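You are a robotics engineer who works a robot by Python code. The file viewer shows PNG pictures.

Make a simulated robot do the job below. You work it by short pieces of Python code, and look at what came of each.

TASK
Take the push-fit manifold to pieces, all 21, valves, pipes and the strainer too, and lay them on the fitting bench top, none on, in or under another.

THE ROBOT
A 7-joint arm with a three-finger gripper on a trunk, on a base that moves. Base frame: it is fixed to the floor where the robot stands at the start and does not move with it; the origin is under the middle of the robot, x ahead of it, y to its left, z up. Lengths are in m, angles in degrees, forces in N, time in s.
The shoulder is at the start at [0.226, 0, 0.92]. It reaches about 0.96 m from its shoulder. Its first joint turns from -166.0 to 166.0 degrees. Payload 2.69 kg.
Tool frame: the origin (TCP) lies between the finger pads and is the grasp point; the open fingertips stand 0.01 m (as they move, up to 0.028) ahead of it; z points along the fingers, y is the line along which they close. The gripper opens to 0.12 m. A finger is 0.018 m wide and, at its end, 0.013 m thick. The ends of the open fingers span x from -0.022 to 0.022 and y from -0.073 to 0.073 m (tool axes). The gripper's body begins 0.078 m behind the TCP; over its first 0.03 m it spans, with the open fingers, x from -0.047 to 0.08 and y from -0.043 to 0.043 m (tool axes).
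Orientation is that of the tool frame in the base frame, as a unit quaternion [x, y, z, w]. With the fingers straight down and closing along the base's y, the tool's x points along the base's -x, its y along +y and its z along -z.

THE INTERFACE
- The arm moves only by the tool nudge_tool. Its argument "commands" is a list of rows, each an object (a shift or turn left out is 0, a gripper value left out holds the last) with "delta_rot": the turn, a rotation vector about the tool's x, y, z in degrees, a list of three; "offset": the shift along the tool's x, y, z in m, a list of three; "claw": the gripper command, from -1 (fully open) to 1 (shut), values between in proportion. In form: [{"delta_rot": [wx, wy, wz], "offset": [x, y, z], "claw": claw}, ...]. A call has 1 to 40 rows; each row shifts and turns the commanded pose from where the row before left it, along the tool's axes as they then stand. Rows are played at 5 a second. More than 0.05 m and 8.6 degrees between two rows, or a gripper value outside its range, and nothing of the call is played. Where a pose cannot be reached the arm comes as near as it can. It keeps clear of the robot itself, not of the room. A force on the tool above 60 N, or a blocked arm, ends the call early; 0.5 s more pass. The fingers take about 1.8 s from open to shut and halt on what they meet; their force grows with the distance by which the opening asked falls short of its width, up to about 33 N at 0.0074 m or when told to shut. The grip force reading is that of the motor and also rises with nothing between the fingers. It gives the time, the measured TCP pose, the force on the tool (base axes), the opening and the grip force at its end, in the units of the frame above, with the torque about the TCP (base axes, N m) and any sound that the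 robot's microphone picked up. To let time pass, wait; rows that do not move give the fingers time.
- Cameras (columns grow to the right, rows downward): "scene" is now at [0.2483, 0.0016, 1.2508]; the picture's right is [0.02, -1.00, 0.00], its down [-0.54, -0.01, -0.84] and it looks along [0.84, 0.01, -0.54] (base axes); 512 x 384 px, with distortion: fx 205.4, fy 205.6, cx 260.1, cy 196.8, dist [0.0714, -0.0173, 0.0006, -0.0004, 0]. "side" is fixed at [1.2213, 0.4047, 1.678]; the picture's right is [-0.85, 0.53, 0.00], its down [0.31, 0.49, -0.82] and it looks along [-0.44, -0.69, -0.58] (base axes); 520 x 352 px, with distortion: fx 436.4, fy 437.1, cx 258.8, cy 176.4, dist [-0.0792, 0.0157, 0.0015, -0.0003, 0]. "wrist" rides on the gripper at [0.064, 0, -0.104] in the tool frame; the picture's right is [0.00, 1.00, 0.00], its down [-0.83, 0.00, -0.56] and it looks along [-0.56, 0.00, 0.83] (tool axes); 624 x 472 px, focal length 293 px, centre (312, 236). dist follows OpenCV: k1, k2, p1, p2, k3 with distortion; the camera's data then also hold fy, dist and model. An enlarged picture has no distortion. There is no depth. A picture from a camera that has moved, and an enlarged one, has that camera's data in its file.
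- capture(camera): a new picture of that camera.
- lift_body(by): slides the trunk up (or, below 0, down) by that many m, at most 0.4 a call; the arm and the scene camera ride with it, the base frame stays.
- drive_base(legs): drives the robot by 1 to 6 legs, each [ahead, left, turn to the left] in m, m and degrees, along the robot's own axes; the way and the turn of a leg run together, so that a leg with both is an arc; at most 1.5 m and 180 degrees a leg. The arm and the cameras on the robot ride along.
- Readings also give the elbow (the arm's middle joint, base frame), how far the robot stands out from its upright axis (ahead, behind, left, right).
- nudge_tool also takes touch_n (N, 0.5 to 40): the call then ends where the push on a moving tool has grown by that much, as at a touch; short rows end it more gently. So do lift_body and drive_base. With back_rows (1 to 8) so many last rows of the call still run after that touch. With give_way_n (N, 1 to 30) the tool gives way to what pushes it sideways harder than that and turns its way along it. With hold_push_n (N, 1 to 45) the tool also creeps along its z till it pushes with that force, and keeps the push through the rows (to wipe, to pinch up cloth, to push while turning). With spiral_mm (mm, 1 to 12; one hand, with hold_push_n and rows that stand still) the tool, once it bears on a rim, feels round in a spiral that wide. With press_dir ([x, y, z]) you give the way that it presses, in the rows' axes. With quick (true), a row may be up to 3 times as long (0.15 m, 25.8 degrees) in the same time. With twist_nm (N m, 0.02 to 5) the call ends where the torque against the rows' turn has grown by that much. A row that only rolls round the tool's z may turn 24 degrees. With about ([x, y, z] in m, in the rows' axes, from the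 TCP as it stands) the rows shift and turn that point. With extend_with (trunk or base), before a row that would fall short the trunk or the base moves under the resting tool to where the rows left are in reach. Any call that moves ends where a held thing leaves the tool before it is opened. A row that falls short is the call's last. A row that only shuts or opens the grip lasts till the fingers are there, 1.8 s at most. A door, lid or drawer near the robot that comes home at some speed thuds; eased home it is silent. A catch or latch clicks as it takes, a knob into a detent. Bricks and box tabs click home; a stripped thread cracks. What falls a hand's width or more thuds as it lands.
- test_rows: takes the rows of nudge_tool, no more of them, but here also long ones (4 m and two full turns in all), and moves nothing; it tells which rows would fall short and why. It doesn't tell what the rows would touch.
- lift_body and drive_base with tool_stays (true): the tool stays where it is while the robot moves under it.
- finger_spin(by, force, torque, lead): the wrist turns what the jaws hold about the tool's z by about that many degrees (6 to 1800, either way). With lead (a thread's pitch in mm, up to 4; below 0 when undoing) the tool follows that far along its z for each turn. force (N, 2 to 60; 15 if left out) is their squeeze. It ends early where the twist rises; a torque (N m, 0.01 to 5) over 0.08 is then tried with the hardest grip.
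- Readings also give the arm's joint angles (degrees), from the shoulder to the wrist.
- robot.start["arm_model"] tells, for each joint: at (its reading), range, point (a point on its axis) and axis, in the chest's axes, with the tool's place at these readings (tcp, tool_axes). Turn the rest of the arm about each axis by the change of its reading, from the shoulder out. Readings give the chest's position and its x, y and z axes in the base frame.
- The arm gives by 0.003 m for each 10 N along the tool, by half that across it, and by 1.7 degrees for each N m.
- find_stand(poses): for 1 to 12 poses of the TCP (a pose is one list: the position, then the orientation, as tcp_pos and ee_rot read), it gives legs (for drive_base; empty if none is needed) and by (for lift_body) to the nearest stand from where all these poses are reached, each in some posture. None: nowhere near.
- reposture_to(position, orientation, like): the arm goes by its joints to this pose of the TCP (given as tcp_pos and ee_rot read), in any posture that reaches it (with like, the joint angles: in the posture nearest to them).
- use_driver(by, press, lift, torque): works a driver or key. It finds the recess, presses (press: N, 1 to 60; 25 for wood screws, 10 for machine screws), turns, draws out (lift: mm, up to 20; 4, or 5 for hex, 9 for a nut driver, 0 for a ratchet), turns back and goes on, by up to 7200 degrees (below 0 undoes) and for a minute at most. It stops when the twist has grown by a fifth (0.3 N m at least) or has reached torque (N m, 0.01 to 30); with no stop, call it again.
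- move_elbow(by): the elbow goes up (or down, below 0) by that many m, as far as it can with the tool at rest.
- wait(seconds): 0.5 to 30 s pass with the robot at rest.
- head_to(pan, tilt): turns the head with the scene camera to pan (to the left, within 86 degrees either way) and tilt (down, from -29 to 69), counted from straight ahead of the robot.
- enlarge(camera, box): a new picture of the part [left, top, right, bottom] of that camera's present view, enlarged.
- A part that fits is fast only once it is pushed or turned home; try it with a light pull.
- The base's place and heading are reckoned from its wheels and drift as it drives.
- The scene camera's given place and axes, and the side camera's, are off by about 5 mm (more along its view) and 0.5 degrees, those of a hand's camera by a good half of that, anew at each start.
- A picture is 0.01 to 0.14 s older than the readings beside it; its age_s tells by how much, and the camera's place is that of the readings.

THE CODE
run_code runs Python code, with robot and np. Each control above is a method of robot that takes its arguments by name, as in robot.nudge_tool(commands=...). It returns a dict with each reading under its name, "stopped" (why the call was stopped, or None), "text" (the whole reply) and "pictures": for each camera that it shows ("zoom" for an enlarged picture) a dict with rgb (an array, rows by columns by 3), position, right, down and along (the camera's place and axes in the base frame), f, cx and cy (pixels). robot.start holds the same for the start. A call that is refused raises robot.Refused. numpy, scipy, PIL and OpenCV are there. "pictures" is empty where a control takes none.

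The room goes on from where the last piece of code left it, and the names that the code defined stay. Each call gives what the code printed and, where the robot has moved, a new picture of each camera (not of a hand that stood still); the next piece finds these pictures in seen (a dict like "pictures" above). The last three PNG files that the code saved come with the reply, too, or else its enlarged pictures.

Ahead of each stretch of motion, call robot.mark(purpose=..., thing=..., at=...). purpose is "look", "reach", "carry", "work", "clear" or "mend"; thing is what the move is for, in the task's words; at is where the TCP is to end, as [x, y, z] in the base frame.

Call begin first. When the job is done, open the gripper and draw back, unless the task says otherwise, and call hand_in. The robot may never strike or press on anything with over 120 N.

Request:
begin()

```text
The code runs in /workdir/runs/start0.
time_s: 0.0
tcp_pos: [0.2035, -0.3147, 1.0]
ee_rot: [0.0, 1.0, 0.0, 0.0]
contact_force: [0.3, -0.3, -0.7]
torque: [-0.02, 0.0, -0.01]
finger_gap: 0.12
grip_force: 0.0
joint angles: [31.1, 109.4, 48.4, 115.1, 51.2, 115.2, 17.4]
elbow: [0.497, -0.1911, 1.0635]
trunk travel left (down, up): [-0.497, 0.116]
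robot x, y, heading: [-0.0016, 0.0012, -0.1]
stands out: [0.566, 0.306, 0.306, 0.396]
chest position: [0.1265, -0.0004, 0.9207]
chest axes: [[1.0, 0.0, 0.0], [0.0, 1.0, 0.0], [0.0, 0.0, 1.0]]
head pan, tilt: [1.0, 32.6]
at 0 s; pictures: scene, wrist, side
```

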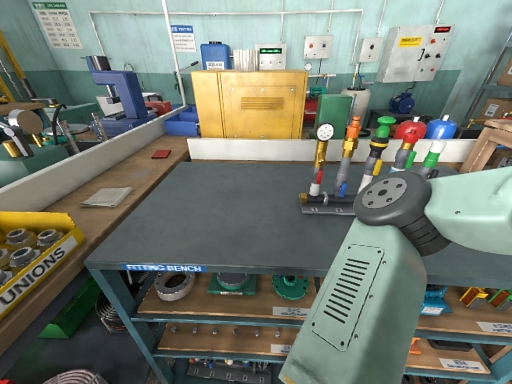

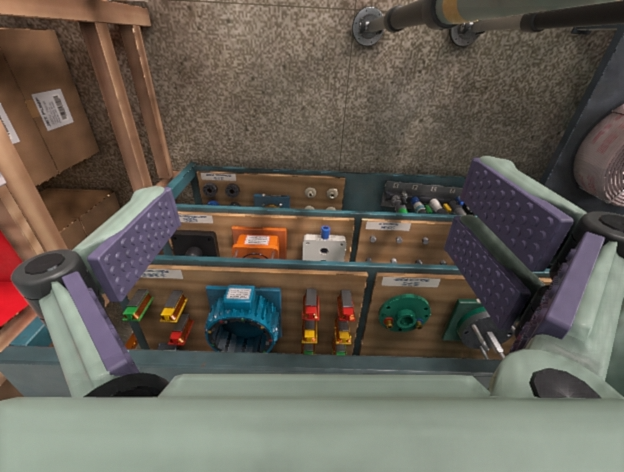

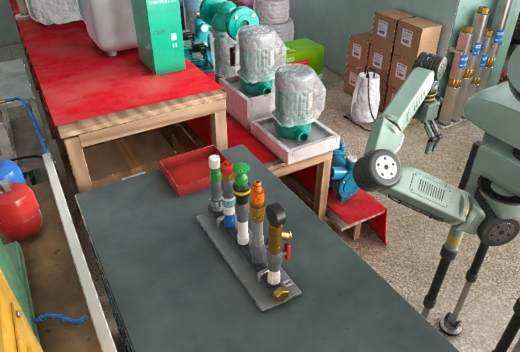

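```python
import pprint
s=robot.start
for k,v in s.items():
    if k not in('pictures',): pprint.pprint((k,v))
from PIL import Image
def save(p,name): Image.fromarray(p['rgb']).save(name)
r=robot.enlarge(camera='side',box=[180,140,330,320]); z=r['pictures']['zoom']; print({k:v for k,v in z.items() if k!='rgb'}, z['rgb'].shape); save(z,'a.png')
r=robot.enlarge(camera='scene',box=[290,105,470,225]); z=r['pictures']['zoom']; print({k:v for k,v in z.items() if k!='rgb'}, z['rgb'].shape); save(z,'b.png')
```

```text
('stopped', None)
('text',
 'time_s: 0.0\n'
 'tcp_pos: [0.2035, -0.3147, 1.0]\n'
 'ee_rot: [0.0, 1.0, 0.0, 0.0]\n'
 'contact_force: [0.3, -0.3, -0.7]\n'
 'torque: [-0.02, 0.0, -0.01]\n'
 'finger_gap: 0.12\n'
 'grip_force: 0.0\n'
 'joint angles: [31.1, 109.4, 48.4, 115.1, 51.2, 115.2, 17.4]\n'
 'elbow: [0.497, -0.1911, 1.0635]\n'
 'trunk travel left (down, up): [-0.497, 0.116]\n'
 'robot x, y, heading: [-0.0016, 0.0012, -0.1]\n'
 'stands out: [0.566, 0.306, 0.306, 0.396]\n'
 'chest position: [0.1265, -0.0004, 0.9207]\n'
 'chest axes: [[1.0, 0.0, 0.0], [0.0, 1.0, 0.0], [0.0, 0.0, 1.0]]\n'
 'head pan, tilt: [1.0, 32.6]')
('time_s', 0.0)
('tcp_pos', [0.2035, -0.3147, 1.0])
('ee_rot', [0.0, 1.0, 0.0, 0.0])
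('contact_force', [0.3, -0.3, -0.7])
('torque', [-0.02, 0.0, -0.01])
('finger_gap', 0.12)
('grip_force', 0.0)
('joint angles', [31.1, 109.4, 48.4, 115.1, 51.2, 115.2, 17.4])
('elbow', [0.497, -0.1911, 1.0635])
('trunk travel left (down, up)', [-0.497, 0.116])
('robot x, y, heading', [-0.0016, 0.0012, -0.1])
('stands out', [0.566, 0.306, 0.306, 0.396])
('chest position', [0.1265, -0.0004, 0.9207])
('chest axes', [[1.0, 0.0, 0.0], [0.0, 1.0, 0.0], [0.0, 0.0, 1.0]])
('head pan, tilt', [1.0, 32.6])
('arm_model',
 {'at': [31.07, 109.43, 48.42, 115.1, 51.24, 115.16, 17.43],
  'axis': [[0.0, 0.0, -1.0],
           [-0.5161, -0.8565, 0.0],
           [0.8078, -0.4867, 0.3326],
           [-0.1294, -0.6969, -0.7054],
           [-0.8634, -0.2706, 0.4257],
           [0.2992, -0.9542, 0.0003],
           [-0.0004, -0.0004, -1.0]],
  'point': [[0.1, 0.0, 0.1],
            [0.1, 0.0, 0.0],
            [0.1872, -0.0526, 0.0359],
            [0.3705, -0.1938, 0.1418],
            [0.2882, -0.2484, 0.2109],
            [0.0769, -0.3146, 0.3151],
            [0.0768, -0.3147, 0.2451]],
  'range': [[-164.0, 164.0],
            [-66.0, 124.0],
            [-147.0, 147.0],
            [2.0, 147.0],
            [-164.0, 164.0],
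            [-115.0, 115.0],
            [-172.0, 172.0]],
  'slides': [False, False, False, False, False, False, False],
  'tcp': [0.0768, -0.3147, 0.0797],
  'tool_axes': [[-1.0, 0.0003, 0.0004],
                [0.0003, 1.0, -0.0004],
                [-0.0004, -0.0004, -1.0]]})
{'position': array([1.2213, 0.4047, 1.678 ]), 'right': array([-0.8456,  0.5338,  0.    ]), 'down': array([ 0.3083,  0.4884, -0.8164]), 'along': array([-0.4358, -0.6903, -0.5775]), 'f': 850.4, 'cx': 267.4, 'cy': 71.0, 'age_s': 0.12} (353, 520, 3)
{'position': array([0.2483, 0.0016, 1.2508]), 'right': array([ 0.017 , -0.9999,  0.    ]), 'down': array([-0.5386, -0.0091, -0.8425]), 'along': array([ 0.8424,  0.0143, -0.5387]), 'f': 618.3, 'cx': -89.1, 'cy': 285.8, 'age_s': 0.092} (384, 512, 3)
at 0 s; pictures: a.png, b.png
```

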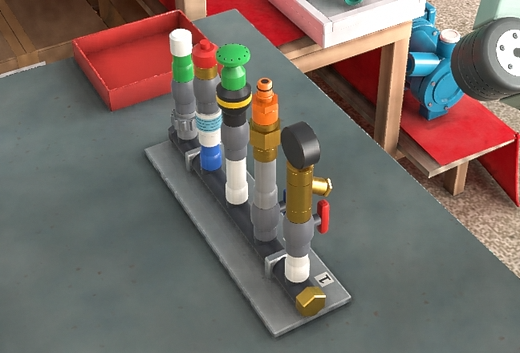

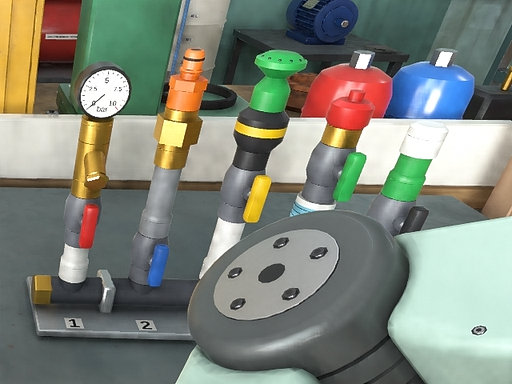

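```python
def zoom(cam,box,name,scale=2):
    r=robot.enlarge(camera=cam,box=box); z=r['pictures']['zoom']
    im=Image.fromarray(z['rgb']); im=im.resize((im.width*scale,im.height*scale),Image.LANCZOS); im.save(name); return z
Z1=zoom('side',[195,145,285,215],'a.png')
Z2=zoom('side',[200,195,290,265],'b.png')
Z3=zoom('side',[225,240,315,315],'c.png')
```

```text
at 0 s; pictures: a.png, b.png, c.png
```

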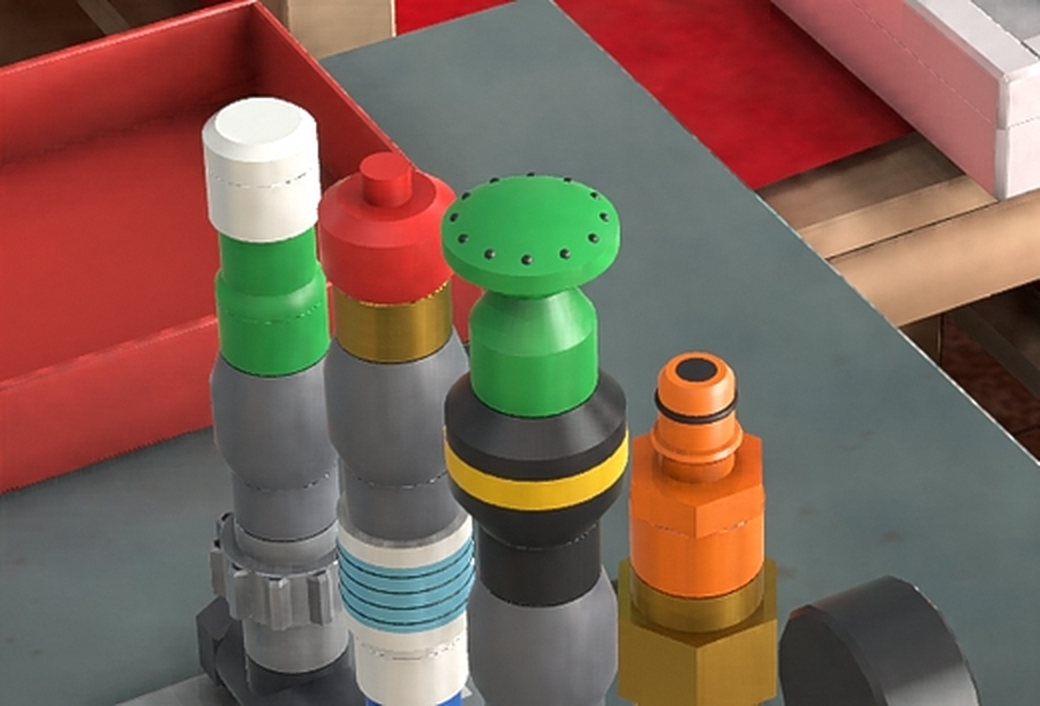

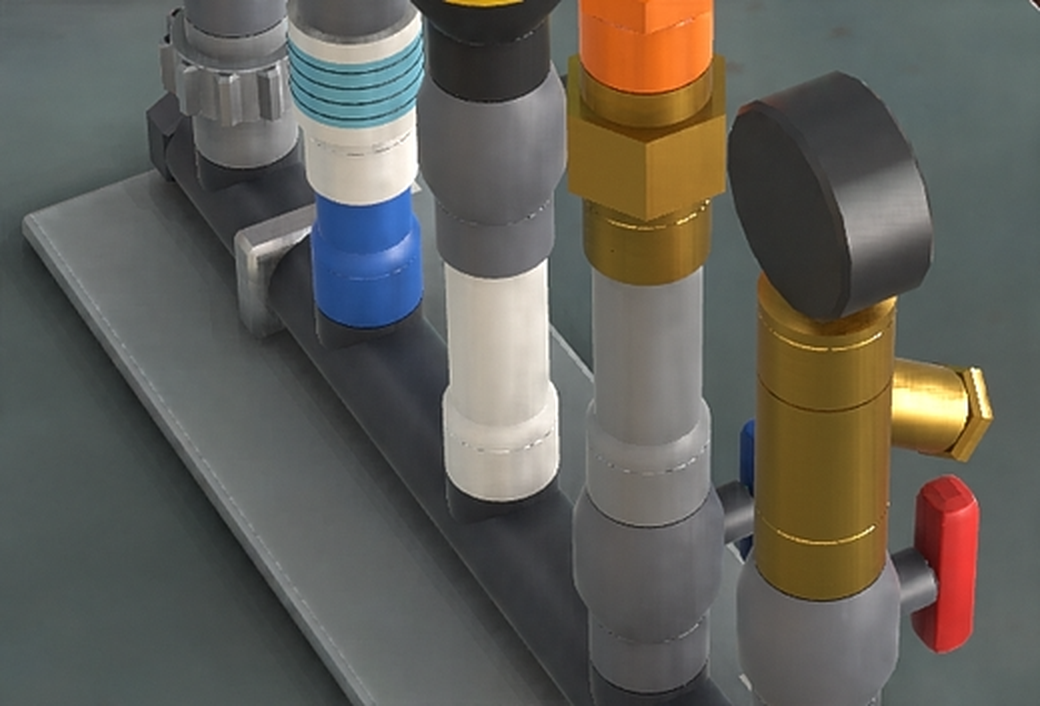

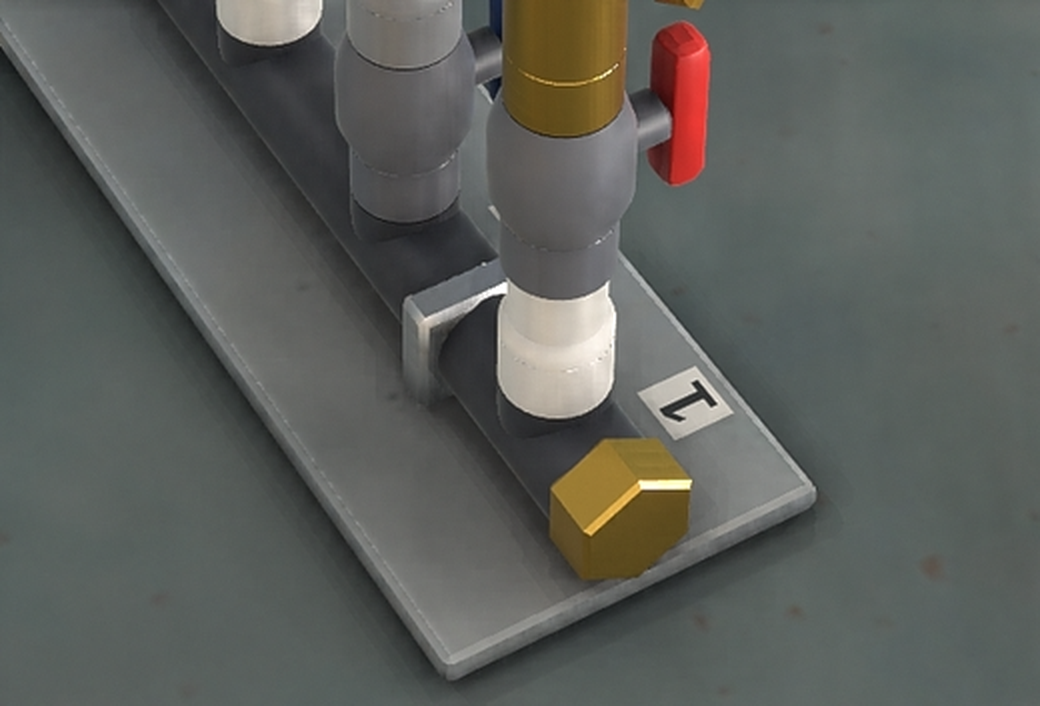

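```python
Z4=zoom('scene',[295,110,385,175],'a.png')
Z5=zoom('scene',[290,155,380,220],'b.png')
Z6=zoom('scene',[365,110,455,190],'c.png')
```

```text
at 0 s; pictures: a.png, b.png, c.png
```

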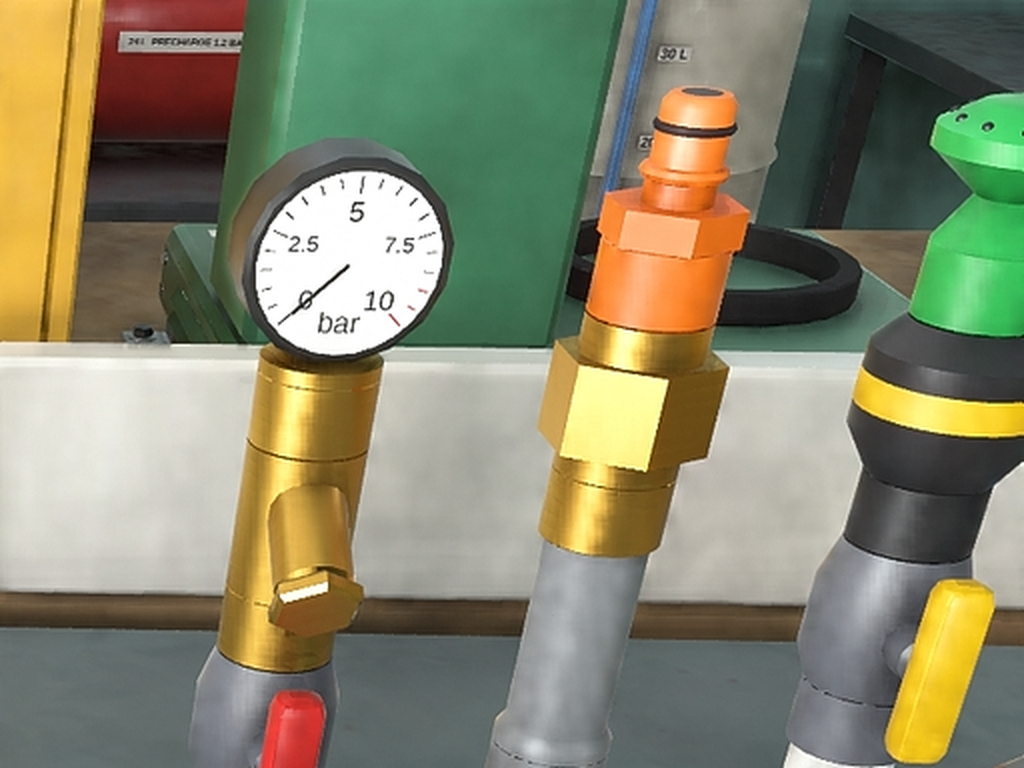

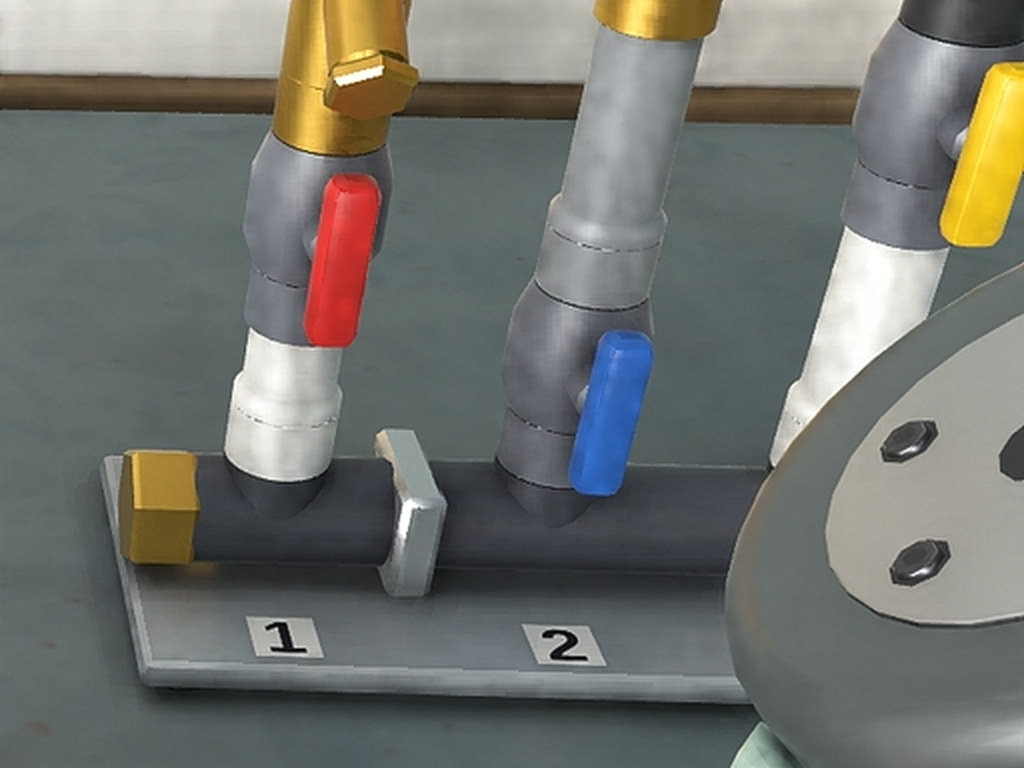

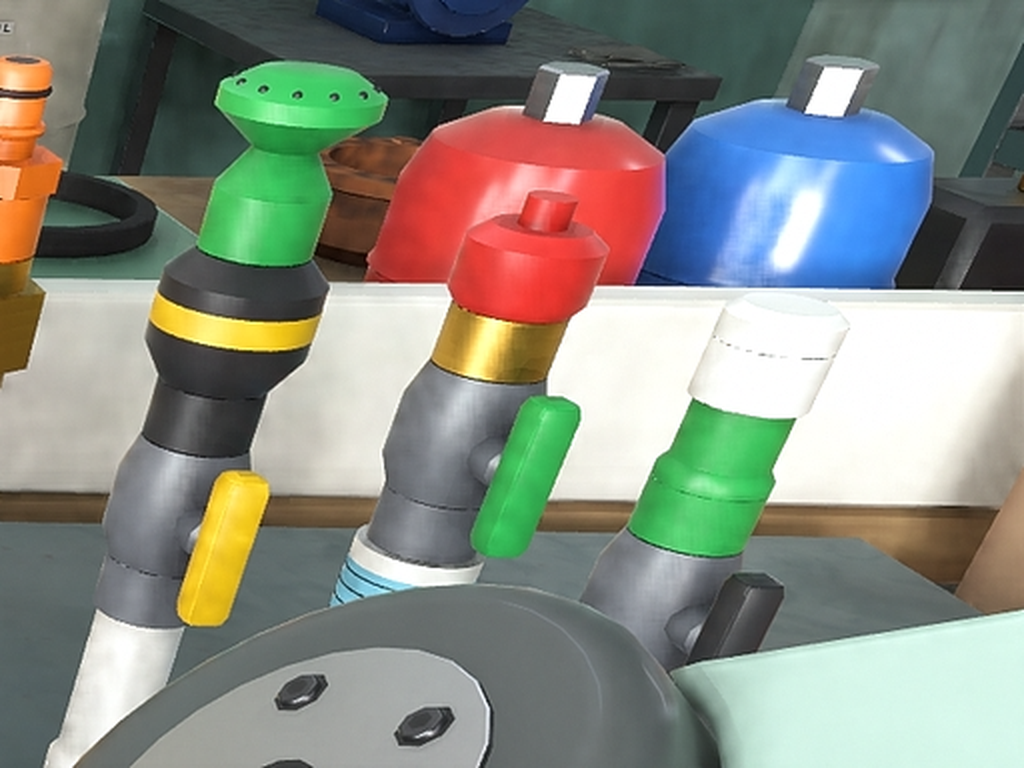

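```python
import cv2
from scipy.spatial.transform import Rotation as Rot
np.set_printoptions(precision=4,suppress=True)
def ray(p,u,v,scale=1):
    if scale!=1: u=(u+0.5)/scale-0.5; v=(v+0.5)/scale-0.5
    if p.get('dist') is not None:
        K=np.array([[p['f'],0,p['cx']],[0,p.get('fy',p['f']),p['cy']],[0,0,1]])
        x,y=cv2.undistortPoints(np.array([[[u,v]]],float),K,np.array(p['dist'],float))[0,0]
    else: x=(u-p['cx'])/p['f']; y=(v-p['cy'])/p['f']
    d=x*np.array(p['right'])+y*np.array(p['down'])+np.array(p['along'])
    return np.array(p['position'],float),d/np.linalg.norm(d)
def tri(*rays):
    A=np.zeros((3,3));b=np.zeros(3)
    for o,d in rays:
        M=np.eye(3)-np.outer(d,d);A+=M;b+=M@o
    X=np.linalg.solve(A,b)
    return X,[round(float(np.linalg.norm((np.eye(3)-np.outer(d,d))@(X-o))),4) for o,d in rays]
def onz(r,z): o,d=r; return o+d*(z-o[2])/d[2]
def proj(p,X,scale=1):
    X=np.atleast_2d(np.array(X,float))-np.array(p['position'])
    c=np.stack([X@np.array(p['right']),X@np.array(p['down']),X@np.array(p['along'])],1)
    if p.get('dist') is not None:
        K=np.array([[p['f'],0,p['cx']],[0,p.get('fy',p['f']),p['cy']],[0,0,1]])
        uv=cv2.projectPoints(c,np.zeros(3),np.zeros(3),K,np.array(p['dist'],float))[0][:,0]
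    else: uv=np.stack([c[:,0]/c[:,2]*p['f']+p['cx'],c[:,1]/c[:,2]*p['f']+p['cy']],1)
    return (uv+0.5)*scale-0.5
print({k:v for k,v in robot.start['pictures']['scene'].items() if k!='rgb'})
print('orange top',tri(ray(Z1,696,370,2),ray(Z4,703,92,2)))
print('green top',tri(ray(Z1,531,217,2),ray(Z6,303,76,2)))
print('red top',tri(ray(Z1,386,165,2),ray(Z6,553,197,2)))
print('white top',tri(ray(Z1,260,120,2),ray(Z6,787,306,2)))
print('plate corner front-left top',tri(ray(Z3,815,490,2),ray(Z5,143,668,2)))
print('plate corner back-left top',tri(ray(Z3,450,665,2),ray(Z5,104,457,2)))
print('label1',tri(ray(Z3,686,403,2),ray(Z5,286,637,2)))
print('red handle top',tri(ray(Z3,681,35,2),ray(Z5,353,183,2)))
```

```text
{'position': array([0.2483, 0.0016, 1.2508]), 'right': array([ 0.017 , -0.9999,  0.    ]), 'down': array([-0.5386, -0.0091, -0.8425]), 'along': array([ 0.8424,  0.0143, -0.5387]), 'f': 205.4, 'cx': 260.1, 'cy': 196.8, 'fy': 205.6, 'dist': array([ 0.0714, -0.0173,  0.0006, -0.0004,  0.    ]), 'model': 'radial', 'age_s': 0.092}
orange top (array([ 0.8205, -0.237 ,  1.1317]), [0.0022, 0.0022])
green top (array([ 0.8178, -0.3108,  1.1282]), [0.0026, 0.0026])
red top (array([ 0.8143, -0.387 ,  1.098 ]), [0.002, 0.002])
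white top (array([ 0.8115, -0.4614,  1.0692]), [0.0018, 0.0018])
plate corner front-left top (array([ 0.7714, -0.1202,  0.8602]), [0.0022, 0.0022])
plate corner back-left top (array([ 0.8788, -0.1246,  0.8607]), [0.0025, 0.0025])
label1 (array([ 0.7833, -0.1605,  0.8619]), [0.0028, 0.0028])
red handle top (array([ 0.7902, -0.1604,  0.9956]), [0.0018, 0.0018])
at 0 s; pictures: none, as the robot has not moved
```

```python
SC=robot.start['pictures']['scene']; SD=robot.start['pictures']['side']
for n,uv in dict(fl=(85,263),bl=(182,162),fmid=(320,269),bmid=(300,164),fr=(511,283)).items(): print(n,onz(ray(SC,*uv),0.85))
for n,uv in dict(br=(77,194),fr=(241,145),f=(470,352),b=(128,350),tray1=(159,163),tray2=(180,199),tray3=(215,147)).items(): print('side',n,onz(ray(SD,*uv),0.85))
Za=zoom('scene',[60,130,300,310],'a.png')
Zb=zoom('side',[60,120,300,282],'b.png')
Zc=zoom('scene',[240,200,512,384],'c.png')
```

```text
fl [0.5813 0.4169 0.85  ]
bl [1.1818 0.3963 0.85  ]
fmid [ 0.5673 -0.1319  0.85  ]
bmid [ 1.1704 -0.1744  0.85  ]
fr [ 0.5484 -0.5216  0.85  ]
side br [ 1.1314 -0.8101  0.85  ]
side fr [ 0.5455 -0.7878  0.85  ]
side f [0.5605 0.2036 0.85  ]
side b [ 1.1727 -0.1938  0.85  ]
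side tray1 [ 0.8448 -0.8365  0.85  ]
side tray2 [ 0.8649 -0.6128  0.85  ]
side tray3 [ 0.6324 -0.8264  0.85  ]
at 0 s; pictures: a.png, b.png, c.png
```

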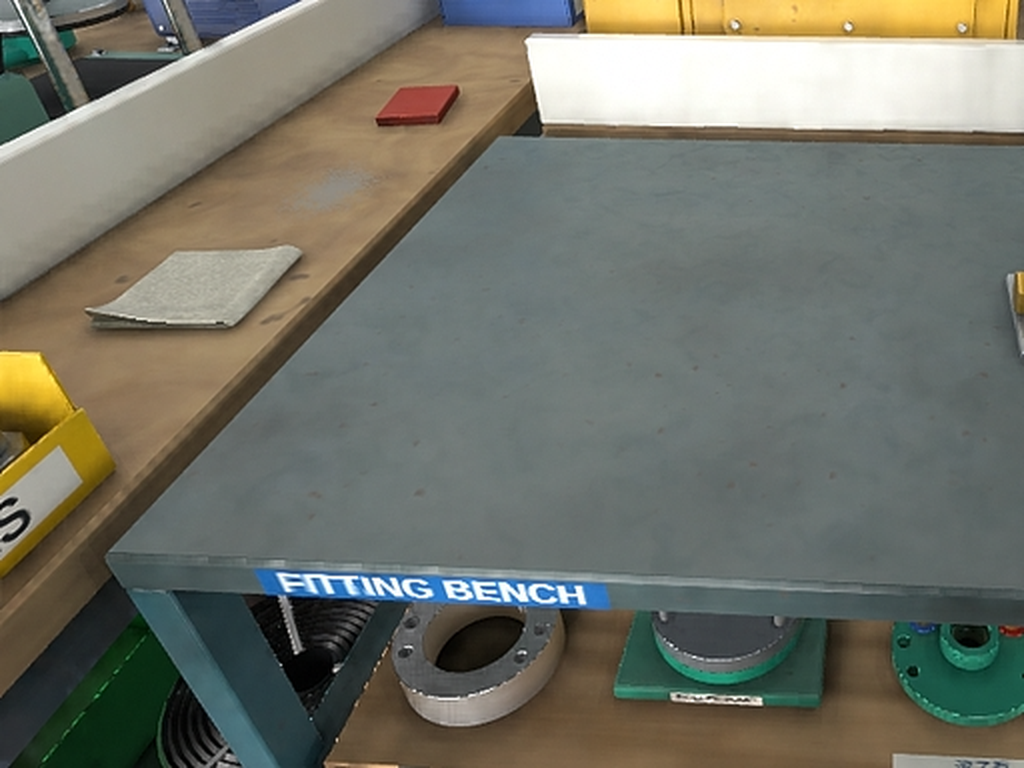

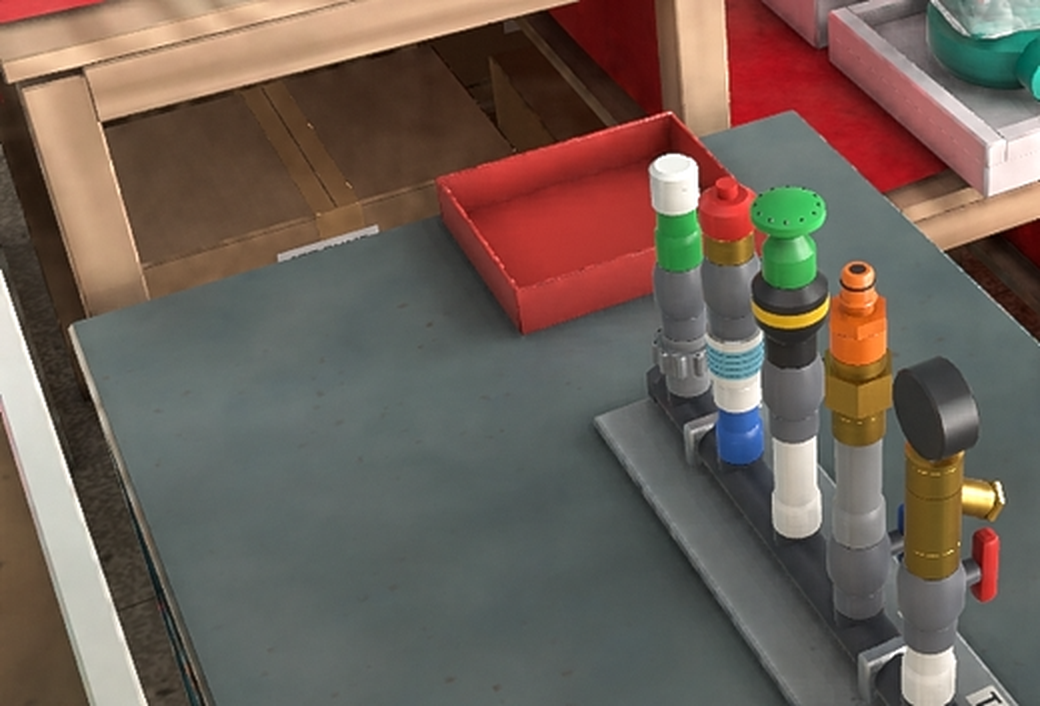

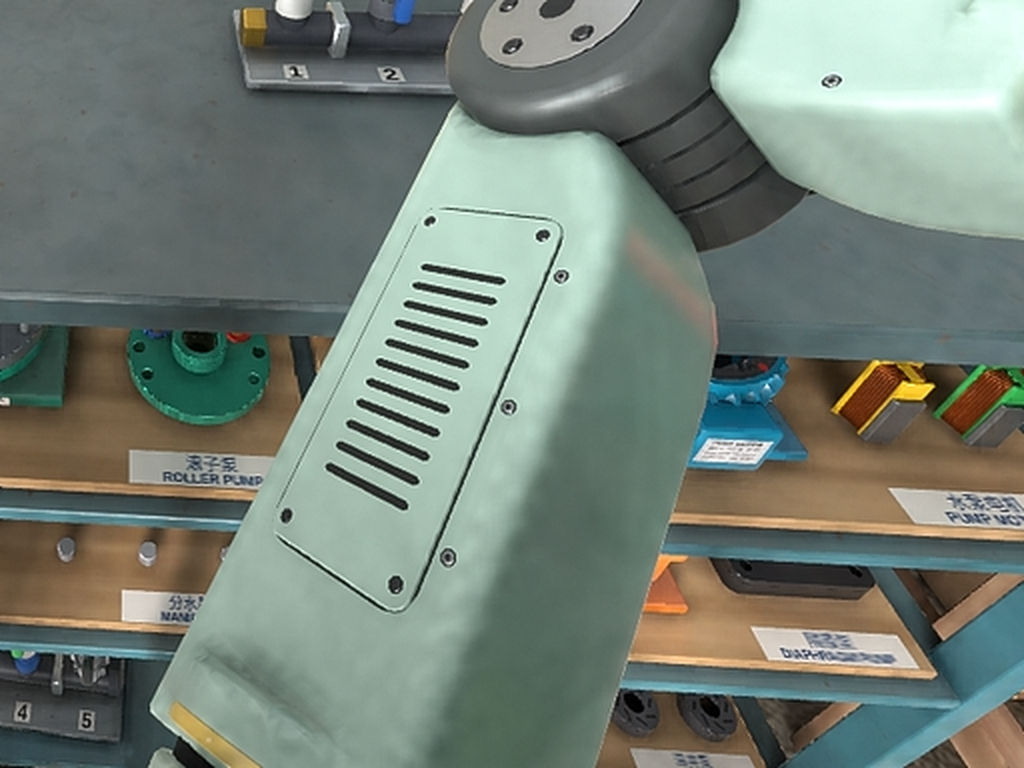

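```python
AX=np.array([[0.8232,-0.162],[0.8205,-0.2368],[0.8177,-0.3115],[0.8146,-0.3865],[0.8117,-0.4614]])
def rect(cam,ax,z0,z1,hw=0.04,ppm=3000,seg=0.1,base=None):
    if base is None: base=robot.capture(camera=cam)['pictures'][cam]
    c=np.array(base['position']); v=np.array([ax[0]-c[0],ax[1]-c[1],0]); v/=np.linalg.norm(v); rgt=np.array([v[1],-v[0],0])
    H=int((z1-z0)*ppm);W=int(2*hw*ppm); out=np.zeros((H,W,3),np.uint8)
    zz=z1-(np.arange(H)+.5)/ppm; ss=-hw+(np.arange(W)+.5)/ppm
    P=np.array([ax[0],ax[1],0])+ss[None,:,None]*rgt+zz[:,None,None]*np.array([0,0,1.])
    n=int(np.ceil((z1-z0)/seg))
    hh,ww=base['rgb'].shape[:2]
    for k in range(n):
        a,b=k*H//n,(k+1)*H//n
        cor=proj(base,P[[a,a,b-1,b-1],[0,-1,0,-1]])
        box=[max(0,int(cor[:,0].min()-4)),max(0,int(cor[:,1].min()-4)),min(ww,int(cor[:,0].max()+5)),min(hh,int(cor[:,1].max()+5))]
        z=robot.enlarge(camera=cam,box=box)['pictures']['zoom']
        uv=proj(z,P[a:b].reshape(-1,3)).reshape(b-a,W,2).astype(np.float32)
        out[a:b]=cv2.remap(z['rgb'],uv[...,0],uv[...,1],cv2.INTER_CUBIC)
    for z in np.arange(np.ceil(z0*100)/100,z1,0.01):
        y=int((z1-z)*ppm); cv2.line(out,(0,y),(14,y),(255,255,0),1); cv2.line(out,(W-14,y),(W,y),(255,255,0),1)
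        cv2.putText(out,'%d'%round(z*100),(15,y+4),cv2.FONT_HERSHEY_SIMPLEX,0.38,(255,255,0),1)
    for y in range(0,H,12): out[y:y+3,W//2]=(255,0,255)
    return out
for cam,name in(('side','a.png'),('scene','b.png')):
    Image.fromarray(np.hstack([rect(cam,a,0.85,1.15) for a in AX])).save(name)
```

```text
at 0 s; pictures: a.png, b.png
```

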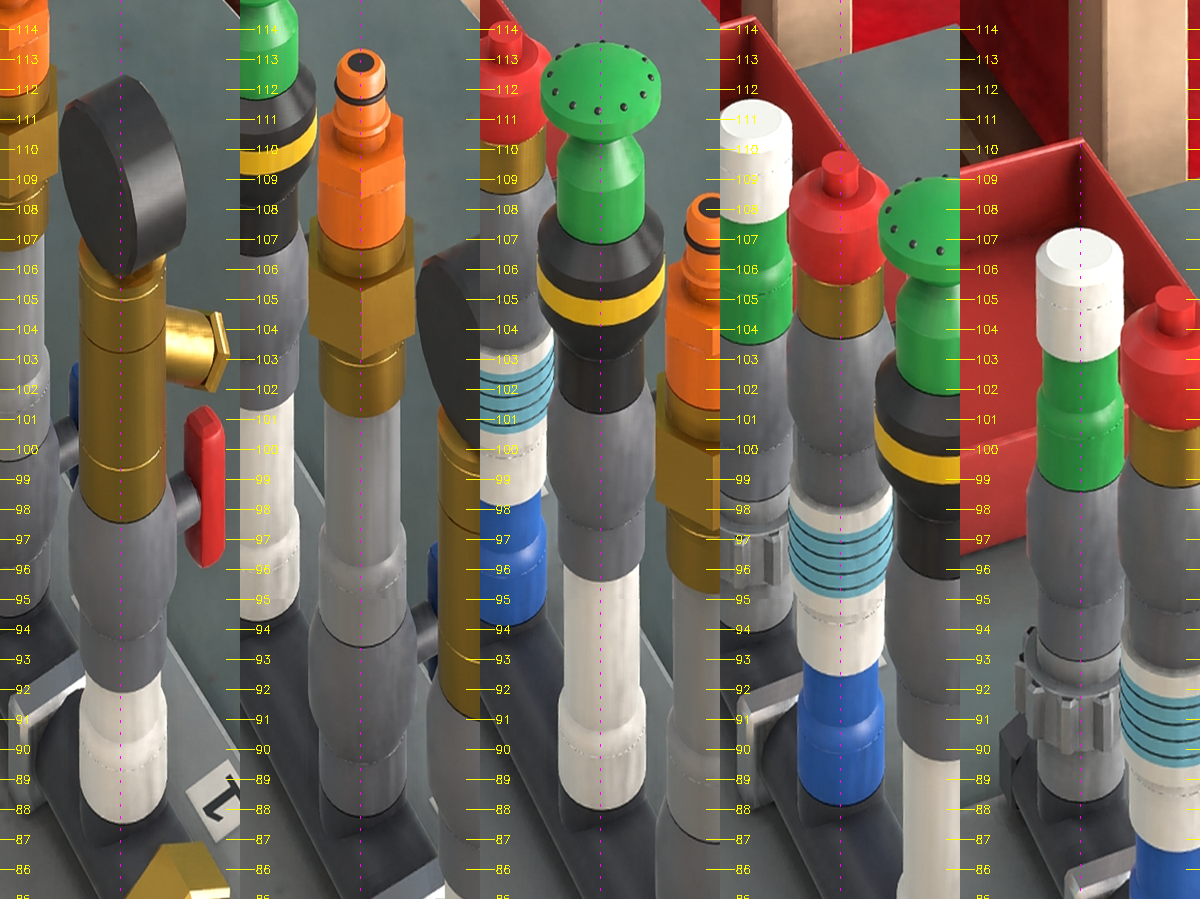

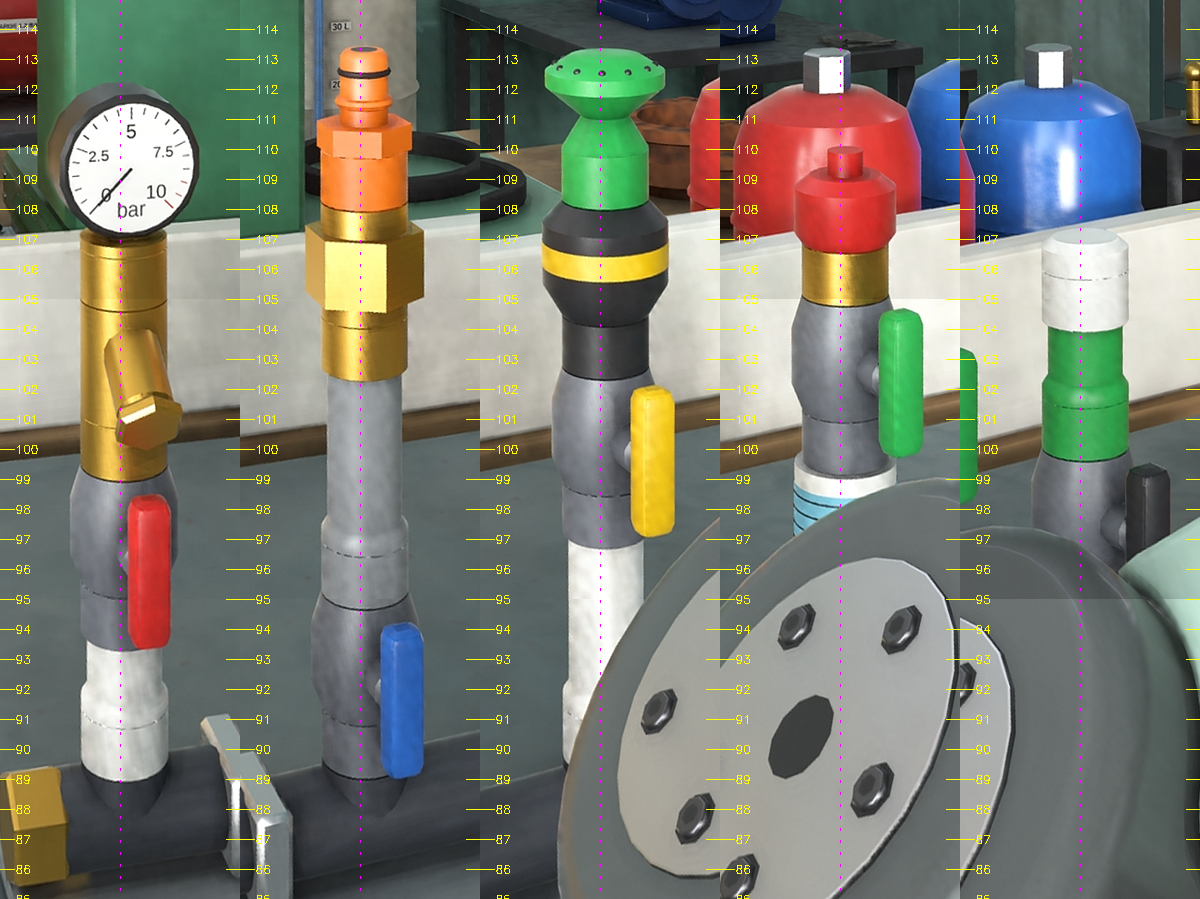

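```python
from scipy.optimize import least_squares
AM=robot.start['arm_model']
Q0=np.array(AM['at']);AXS=np.array(AM['axis']);PTS=np.array(AM['point']);RNG=np.array(AM['range'])
print(np.array(AM['tool_axes']))
def fk(q):
    R=np.eye(3);t=np.zeros(3);pts=[]
    for i in range(7):
        pts.append(R@PTS[i]+t)
        Ri=Rot.from_rotvec(AXS[i]/np.linalg.norm(AXS[i])*np.radians(q[i]-Q0[i])).as_matrix()
        t=R@(PTS[i]-Ri@PTS[i])+t;R=R@Ri
    return R@np.array(AM['tcp'])+t,R@np.array(AM['tool_axes']).T,np.array(pts)
RD=np.diag([-1.,1,-1])
def ik(p,R,q0,w=0.0005,m=2):
    def f(q):
        pp,RR,_=fk(q)
        return np.r_[(pp-p)*10,Rot.from_matrix(RR@R.T).as_rotvec()*2,w*(q-q0)/10]
    lo,hi=RNG[:,0]+m,RNG[:,1]-m
    s=least_squares(f,np.clip(q0,lo+.01,hi-.01),bounds=(lo,hi))
    pp,RR,pts=fk(s.x)
    return s.x,np.linalg.norm(pp-p),np.degrees(np.linalg.norm(Rot.from_matrix(RR@R.T).as_rotvec())),pts
YAW=-2.2
def RT(yaw=YAW,tilt=0): return (Rot.from_euler('z',yaw,degrees=True)*Rot.from_euler('y',-tilt,degrees=True)).as_matrix()@RD
for bx,by in((0.2,-0.15),(0.15,-0.15),(0.1,-0.15)):
    ch=np.array([bx+0.128,by,1.035]); print('base',bx,by)
    for P in([0.823,-0.162,1.15],[0.82,-0.237,1.16],[0.818,-0.31,1.16],[0.812,-0.46,1.11],[0.812,-0.46,0.92],[0.823,-0.162,0.92],[0.95,0.2,0.88],[0.95,-0.02,0.88],[0.65,0.2,0.88],[0.65,-0.1,0.88],[0.65,-0.4,0.88]):
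        q,e,a,pts=ik(np.array(P)-ch,RT(),np.array([-30,110,60,80,40,100,-20.]))
        print(P,np.round(q),round(e,4),round(a,1),'elbow',np.round(pts[3]+ch,2))
```

```text
[[-1.      0.0003  0.0004]
 [ 0.0003  1.     -0.0004]
 [-0.0004 -0.0004 -1.    ]]
base 0.2 -0.15
[0.823, -0.162, 1.15] [-57. 119.  58.  97.  54. 113. 126.] 0.0 0.0 elbow [0.62 0.09 1.23]
[0.82, -0.237, 1.16] [-46. 121.  60.  95.  53. 113. 117.] 0.0 0.0 elbow [0.66 0.04 1.24]
[0.818, -0.31, 1.16] [-34. 121.  62.  91.  55. 113. 110.] 0.0 0.0 elbow [ 0.69 -0.01  1.24]
[0.812, -0.46, 1.11] [ -8. 114.  68.  84.  67. 113.  97.] 0.0 0.0 elbow [ 0.75 -0.14  1.19]
[0.812, -0.46, 0.92] [-13. 100.  81. 102.  78.  97.  92.] 0.0 0.0 elbow [ 0.78 -0.1   1.1 ]
[0.823, -0.162, 0.92] [-58.  91.  71. 122.  79. 105. 117.] 0.0 0.0 elbow [0.65 0.14 1.05]
[0.95, 0.2, 0.88] [-71.  95.  84.  77.  90.  95. 170.] 0.0134 7.5 elbow [0.58 0.18 1.07]
[0.95, -0.02, 0.88] [-61.  97.  85.  94.  83.  95. 149.] 0.0 0.0 elbow [0.63 0.15 1.08]
[0.65, 0.2, 0.88] [-113.   80.   71.  122.   90.  113.  170.] 0.0115 5.5 elbow [0.32 0.19 0.99]
[0.65, -0.1, 0.88] [-80.  79.  68. 145.  71. 113. 115.] 0.0195 6.0 elbow [0.52 0.2  0.98]
[0.65, -0.4, 0.88] [-19.  96.  78. 134.  77.  95.  66.] 0.0 0.0 elbow [ 0.78 -0.06  1.08]
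base 0.15 -0.15
[0.823, -0.162, 1.15] [-51. 120.  64.  88.  58. 113. 132.] 0.0 0.0 elbow [0.59 0.07 1.23]
[0.82, -0.237, 1.16] [-41. 122.  66.  85.  57. 113. 124.] 0.0 0.0 elbow [0.62 0.02 1.24]
[0.818, -0.31, 1.16] [-30. 122.  68.  82.  59. 113. 117.] 0.0002 0.1 elbow [ 0.65 -0.03  1.24]
[0.812, -0.46, 1.11] [ -6. 114.  71.  74.  70. 113. 106.] 0.0 0.0 elbow [ 0.7  -0.15  1.19]
[0.812, -0.46, 0.92] [-12. 101.  83.  93.  79.  97. 100.] 0.0 0.0 elbow [ 0.73 -0.11  1.11]
[0.823, -0.162, 0.92] [-54.  95.  75. 112.  80. 102. 123.] 0.0 0.0 elbow [0.61 0.12 1.07]
[0.95, 0.2, 0.88] [-64.  97.  87.  68.  90.  92. 170.] 0.0187 10.1 elbow [0.57 0.16 1.08]
[0.95, -0.02, 0.88] [-54.  98.  87.  81.  83.  94. 154.] 0.0 0.0 elbow [0.62 0.12 1.09]
[0.65, 0.2, 0.88] [-106.   83.   73.  116.   90.  109.  170.] 0.008 4.1 elbow [0.31 0.2  1.  ]
[0.65, -0.1, 0.88] [-78.  79.  69. 144.  79. 111. 116.] 0.0 0.0 elbow [0.48 0.19 0.98]
[0.65, -0.4, 0.88] [-22.  96.  79. 128.  79.  95.  75.] 0.0 0.0 elbow [ 0.72 -0.05  1.08]
base 0.1 -0.15
[0.823, -0.162, 1.15] [-45. 121.  71.  77.  62. 113. 138.] 0.0 0.0 elbow [0.57 0.04 1.23]
[0.82, -0.237, 1.16] [-35. 122.  71.  75.  61. 113. 131.] 0.001 0.5 elbow [ 0.59 -0.    1.24]
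[0.818, -0.31, 1.16] [-25. 122.  73.  71.  62. 113. 125.] 0.0014 0.7 elbow [ 0.61 -0.05  1.23]
[0.812, -0.46, 1.11] [ -2. 115.  76.  62.  73. 113. 115.] 0.0 0.0 elbow [ 0.65 -0.17  1.2 ]
[0.812, -0.46, 0.92] [-10. 101.  85.  83.  79.  97. 108.] 0.0 0.0 elbow [ 0.68 -0.13  1.11]
[0.823, -0.162, 0.92] [-50.  97.  78. 102.  80. 100. 129.] 0.0 0.0 elbow [0.58 0.1  1.09]
[0.95, 0.2, 0.88] [-57.  98.  91.  60.  90.  88. 170.] 0.0257 13.4 elbow [0.55 0.13 1.08]
[0.95, -0.02, 0.88] [-45.  98.  90.  67.  82.  94. 161.] 0.0 0.0 elbow [0.6  0.08 1.09]
[0.65, 0.2, 0.88] [-99.  86.  75. 109.  90. 106. 170.] 0.0063 3.4 elbow [0.3  0.21 1.02]
[0.65, -0.1, 0.88] [-75.  86.  73. 136.  81. 104. 121.] 0.0 0.0 elbow [0.45 0.19 1.02]
[0.65, -0.4, 0.88] [-23.  97.  81. 121.  80.  94.  84.] 0.0 0.0 elbow [ 0.67 -0.04  1.08]
at 0 s; pictures: none, as the robot has not moved
```

```python
WR=robot.start['pictures']['wrist']
for n,uv in dict(leg1=(168,188),leg2=(135,200),box=(110,190),benchleg=(192,168),base1=(368,28),base2=(465,32)).items(): print(n,onz(ray(WR,*uv),0.0))
ch=np.array([0.14+0.128,-0.14,1.035])
for y,yaw in((-0.035,10),(0.06,20),(0.155,30),(0.25,35)):
    for x in(0.67,0.765,0.86,0.955):
        q,e,a,pts=ik(np.array([x,y,0.885])-ch,RT(yaw),np.array([-40,115,66,85,58,110,125.]))
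        print((x,y),np.round(q),round(e,4),round(a,1),'elbow',np.round(pts[3]+ch,2))
for y in(-0.14,-0.23,-0.32,-0.41,-0.5):
    q,e,a,pts=ik(np.array([0.68,y,0.885])-ch,RT(),np.array([-40,115,66,85,58,110,125.]))
    print((0.68,y),np.round(q),round(e,4),round(a,1),'elbow',np.round(pts[3]+ch,2))
for i in range(5):
    q,e,a,pts=ik(np.r_[AX[i],1.15]-ch,RT(),np.array([-40,115,66,85,58,110,125.]))
    print(i,np.round(q),round(e,4),round(a,1),'elbow',np.round(pts[3]+ch,2))
Zg=zoom('side',[400,50,470,170],'a.png')
```

```text
leg1 [ 0.6402 -0.8994  0.    ]
leg2 [ 0.6949 -1.0519  0.    ]
box [ 0.6497 -1.1391  0.    ]
benchleg [ 0.5551 -0.7826  0.    ]
base1 [ 0.1059 -0.1418  0.    ]
base2 [0.1152 0.1592 0.    ]
(0.67, -0.035) [-88.  94.  76. 137.  77.  97. 120.] 0.0 0.0 elbow [0.42 0.22 1.07]
(0.765, -0.035) [-76.  97.  81. 120.  79.  94. 124.] 0.0 0.0 elbow [0.49 0.2  1.09]
(0.86, -0.035) [-63.  99.  85. 102.  80.  94. 131.] 0.0 0.0 elbow [0.56 0.16 1.09]
(0.955, -0.035) [-50.  99.  88.  78.  82.  94. 141.] 0.0 0.0 elbow [0.62 0.11 1.09]
(0.67, 0.06) [-98.  93.  77. 129.  79.  98. 128.] 0.0 0.0 elbow [0.35 0.22 1.06]
(0.765, 0.06) [-84.  97.  81. 114.  80.  95. 130.] 0.0 0.0 elbow [0.44 0.21 1.08]
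(0.86, 0.06) [-70.  98.  85.  95.  81.  94. 134.] 0.0 0.0 elbow [0.52 0.18 1.09]
(0.955, 0.06) [-55.  99.  89.  71.  82.  94. 143.] 0.0 0.0 elbow [0.6  0.13 1.09]
(0.67, 0.155) [-104.   94.   79.  118.   81.   97.  135.] 0.0 0.0 elbow [0.32 0.22 1.07]
(0.765, 0.155) [-89.  97.  83. 103.  81.  95. 135.] 0.0 0.0 elbow [0.41 0.22 1.08]
(0.86, 0.155) [-74.  99.  87.  85.  82.  94. 139.] 0.0 0.0 elbow [0.5  0.19 1.09]
(0.955, 0.155) [-56.  98.  90.  59.  83.  94. 147.] 0.0 0.0 elbow [0.6  0.14 1.09]
(0.67, 0.25) [-104.   96.   82.  104.   82.   96.  145.] 0.0 0.0 elbow [0.31 0.21 1.08]
(0.765, 0.25) [-89.  98.  85.  89.  82.  95. 145.] 0.0 0.0 elbow [0.41 0.22 1.09]
(0.86, 0.25) [-73.  98.  89.  69.  83.  94. 149.] 0.0 0.0 elbow [0.5  0.19 1.09]
(0.955, 0.25) [-50.  98.  92.  34.  84.  95. 162.] 0.0 0.0 elbow [0.62 0.11 1.08]
(0.68, -0.14) [-70.  97.  76. 138.  75.  94. 113.] 0.0 0.0 elbow [0.52 0.18 1.09]
(0.68, -0.23) [-54. 101.  79. 136.  74.  90.  99.] 0.0 0.0 elbow [0.6  0.12 1.11]
(0.68, -0.32) [-37. 104.  82. 130.  74.  87.  89.] 0.0 0.0 elbow [0.67 0.04 1.13]
(0.68, -0.41) [-21. 105.  85. 120.  75.  87.  83.] 0.0 0.0 elbow [ 0.7  -0.05  1.13]
(0.68, -0.5) [ -6. 104.  88. 107.  76.  88.  81.] 0.0 0.0 elbow [ 0.72 -0.14  1.12]
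0 [-49. 120.  66.  86.  59. 113. 132.] 0.0 0.0 elbow [0.59 0.07 1.23]
1 [-39. 120.  67.  85.  59. 113. 124.] 0.0 0.0 elbow [0.63 0.02 1.23]
2 [-28. 122.  70.  80.  59. 112. 118.] 0.0 0.0 elbow [ 0.65 -0.03  1.24]
3 [-15. 122.  74.  74.  62. 112. 114.] 0.0 0.0 elbow [ 0.67 -0.09  1.23]
4 [ -2. 122.  79.  63.  64. 113. 112.] 0.0 0.0 elbow [ 0.67 -0.17  1.23]
at 0 s; pictures: a.png
```

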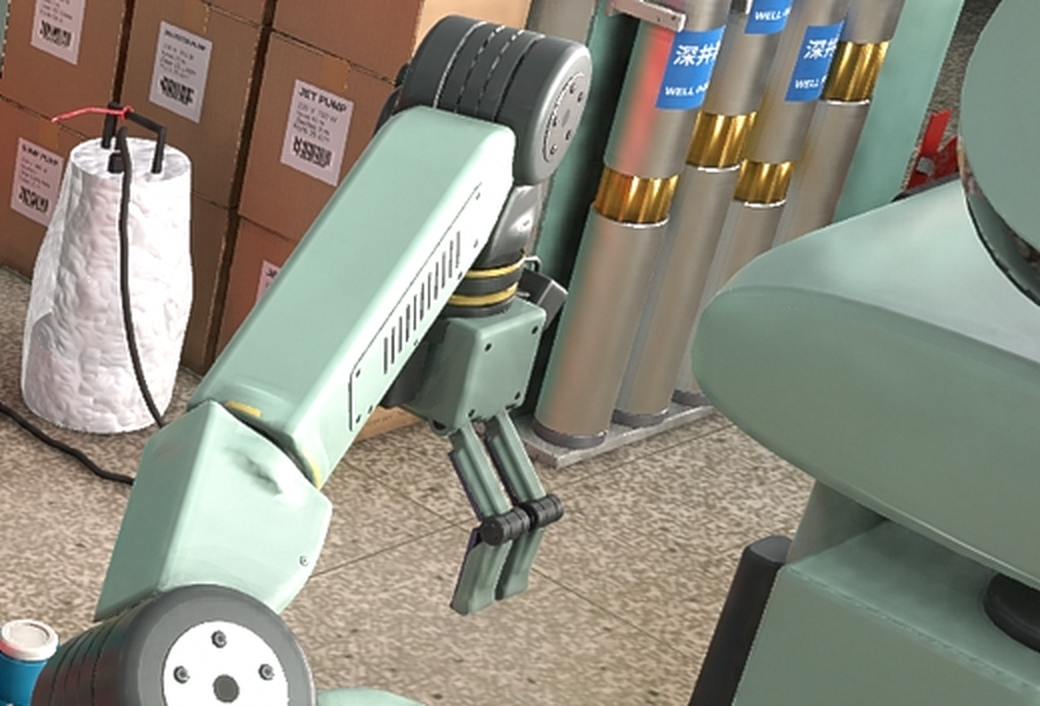

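```python
robot.mark(purpose='reach',thing='pressure gauge of the manifold',at=[0.823,-0.162,1.10])
r=robot.lift_body(by=0.114); print(r['text'])
r=robot.drive_base(legs=[[0.15,-0.14,0]]); print(r['text'])
LAST=r
```

```text
time_s: 1.9
tcp_pos: [0.2027, -0.3146, 1.1133]
ee_rot: [0.0, 1.0, 0.0, 0.0]
contact_force: [-0.4, 0.2, -0.1]
torque: [0.0, -0.01, -0.05]
finger_gap: 0.12
grip_force: 0.1
joint angles: [31.0, 109.4, 48.5, 115.2, 51.3, 115.1, 17.4]
elbow: [0.4993, -0.1933, 1.175]
trunk travel left (down, up): [-0.611, 0.002]
robot x, y, heading: [-0.0016, 0.0012, -0.1]
stands out: [0.566, 0.306, 0.306, 0.396]
chest position: [0.126, 0.0008, 1.0334]
chest axes: [[1.0, 0.0, -0.0001], [0.0, 1.0, 0.0], [0.0001, 0.0, 1.0]]
head pan, tilt: [1.0, 32.6]
time_s: 3.8
tcp_pos: [0.3513, -0.455, 1.1135]
ee_rot: [-0.002, 1.0, 0.001, 0.0]
contact_force: [-0.4, -0.4, 0.6]
torque: [0.0, -0.02, -0.01]
finger_gap: 0.12
grip_force: 0.0
joint angles: [31.0, 109.5, 48.5, 115.1, 51.2, 115.1, 17.5]
elbow: [0.6458, -0.3339, 1.178]
trunk travel left (down, up): [-0.611, 0.002]
robot x, y, heading: [0.15, -0.1394, -0.1]
stands out: [0.566, 0.306, 0.306, 0.396]
chest position: [0.2734, -0.1397, 1.0337]
chest axes: [[1.0, 0.0036, 0.0002], [-0.0036, 1.0, -0.0004], [-0.0002, 0.0004, 1.0]]
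head pan, tilt: [1.0, 32.6]
at 4 s; pictures: scene, wrist, side
```

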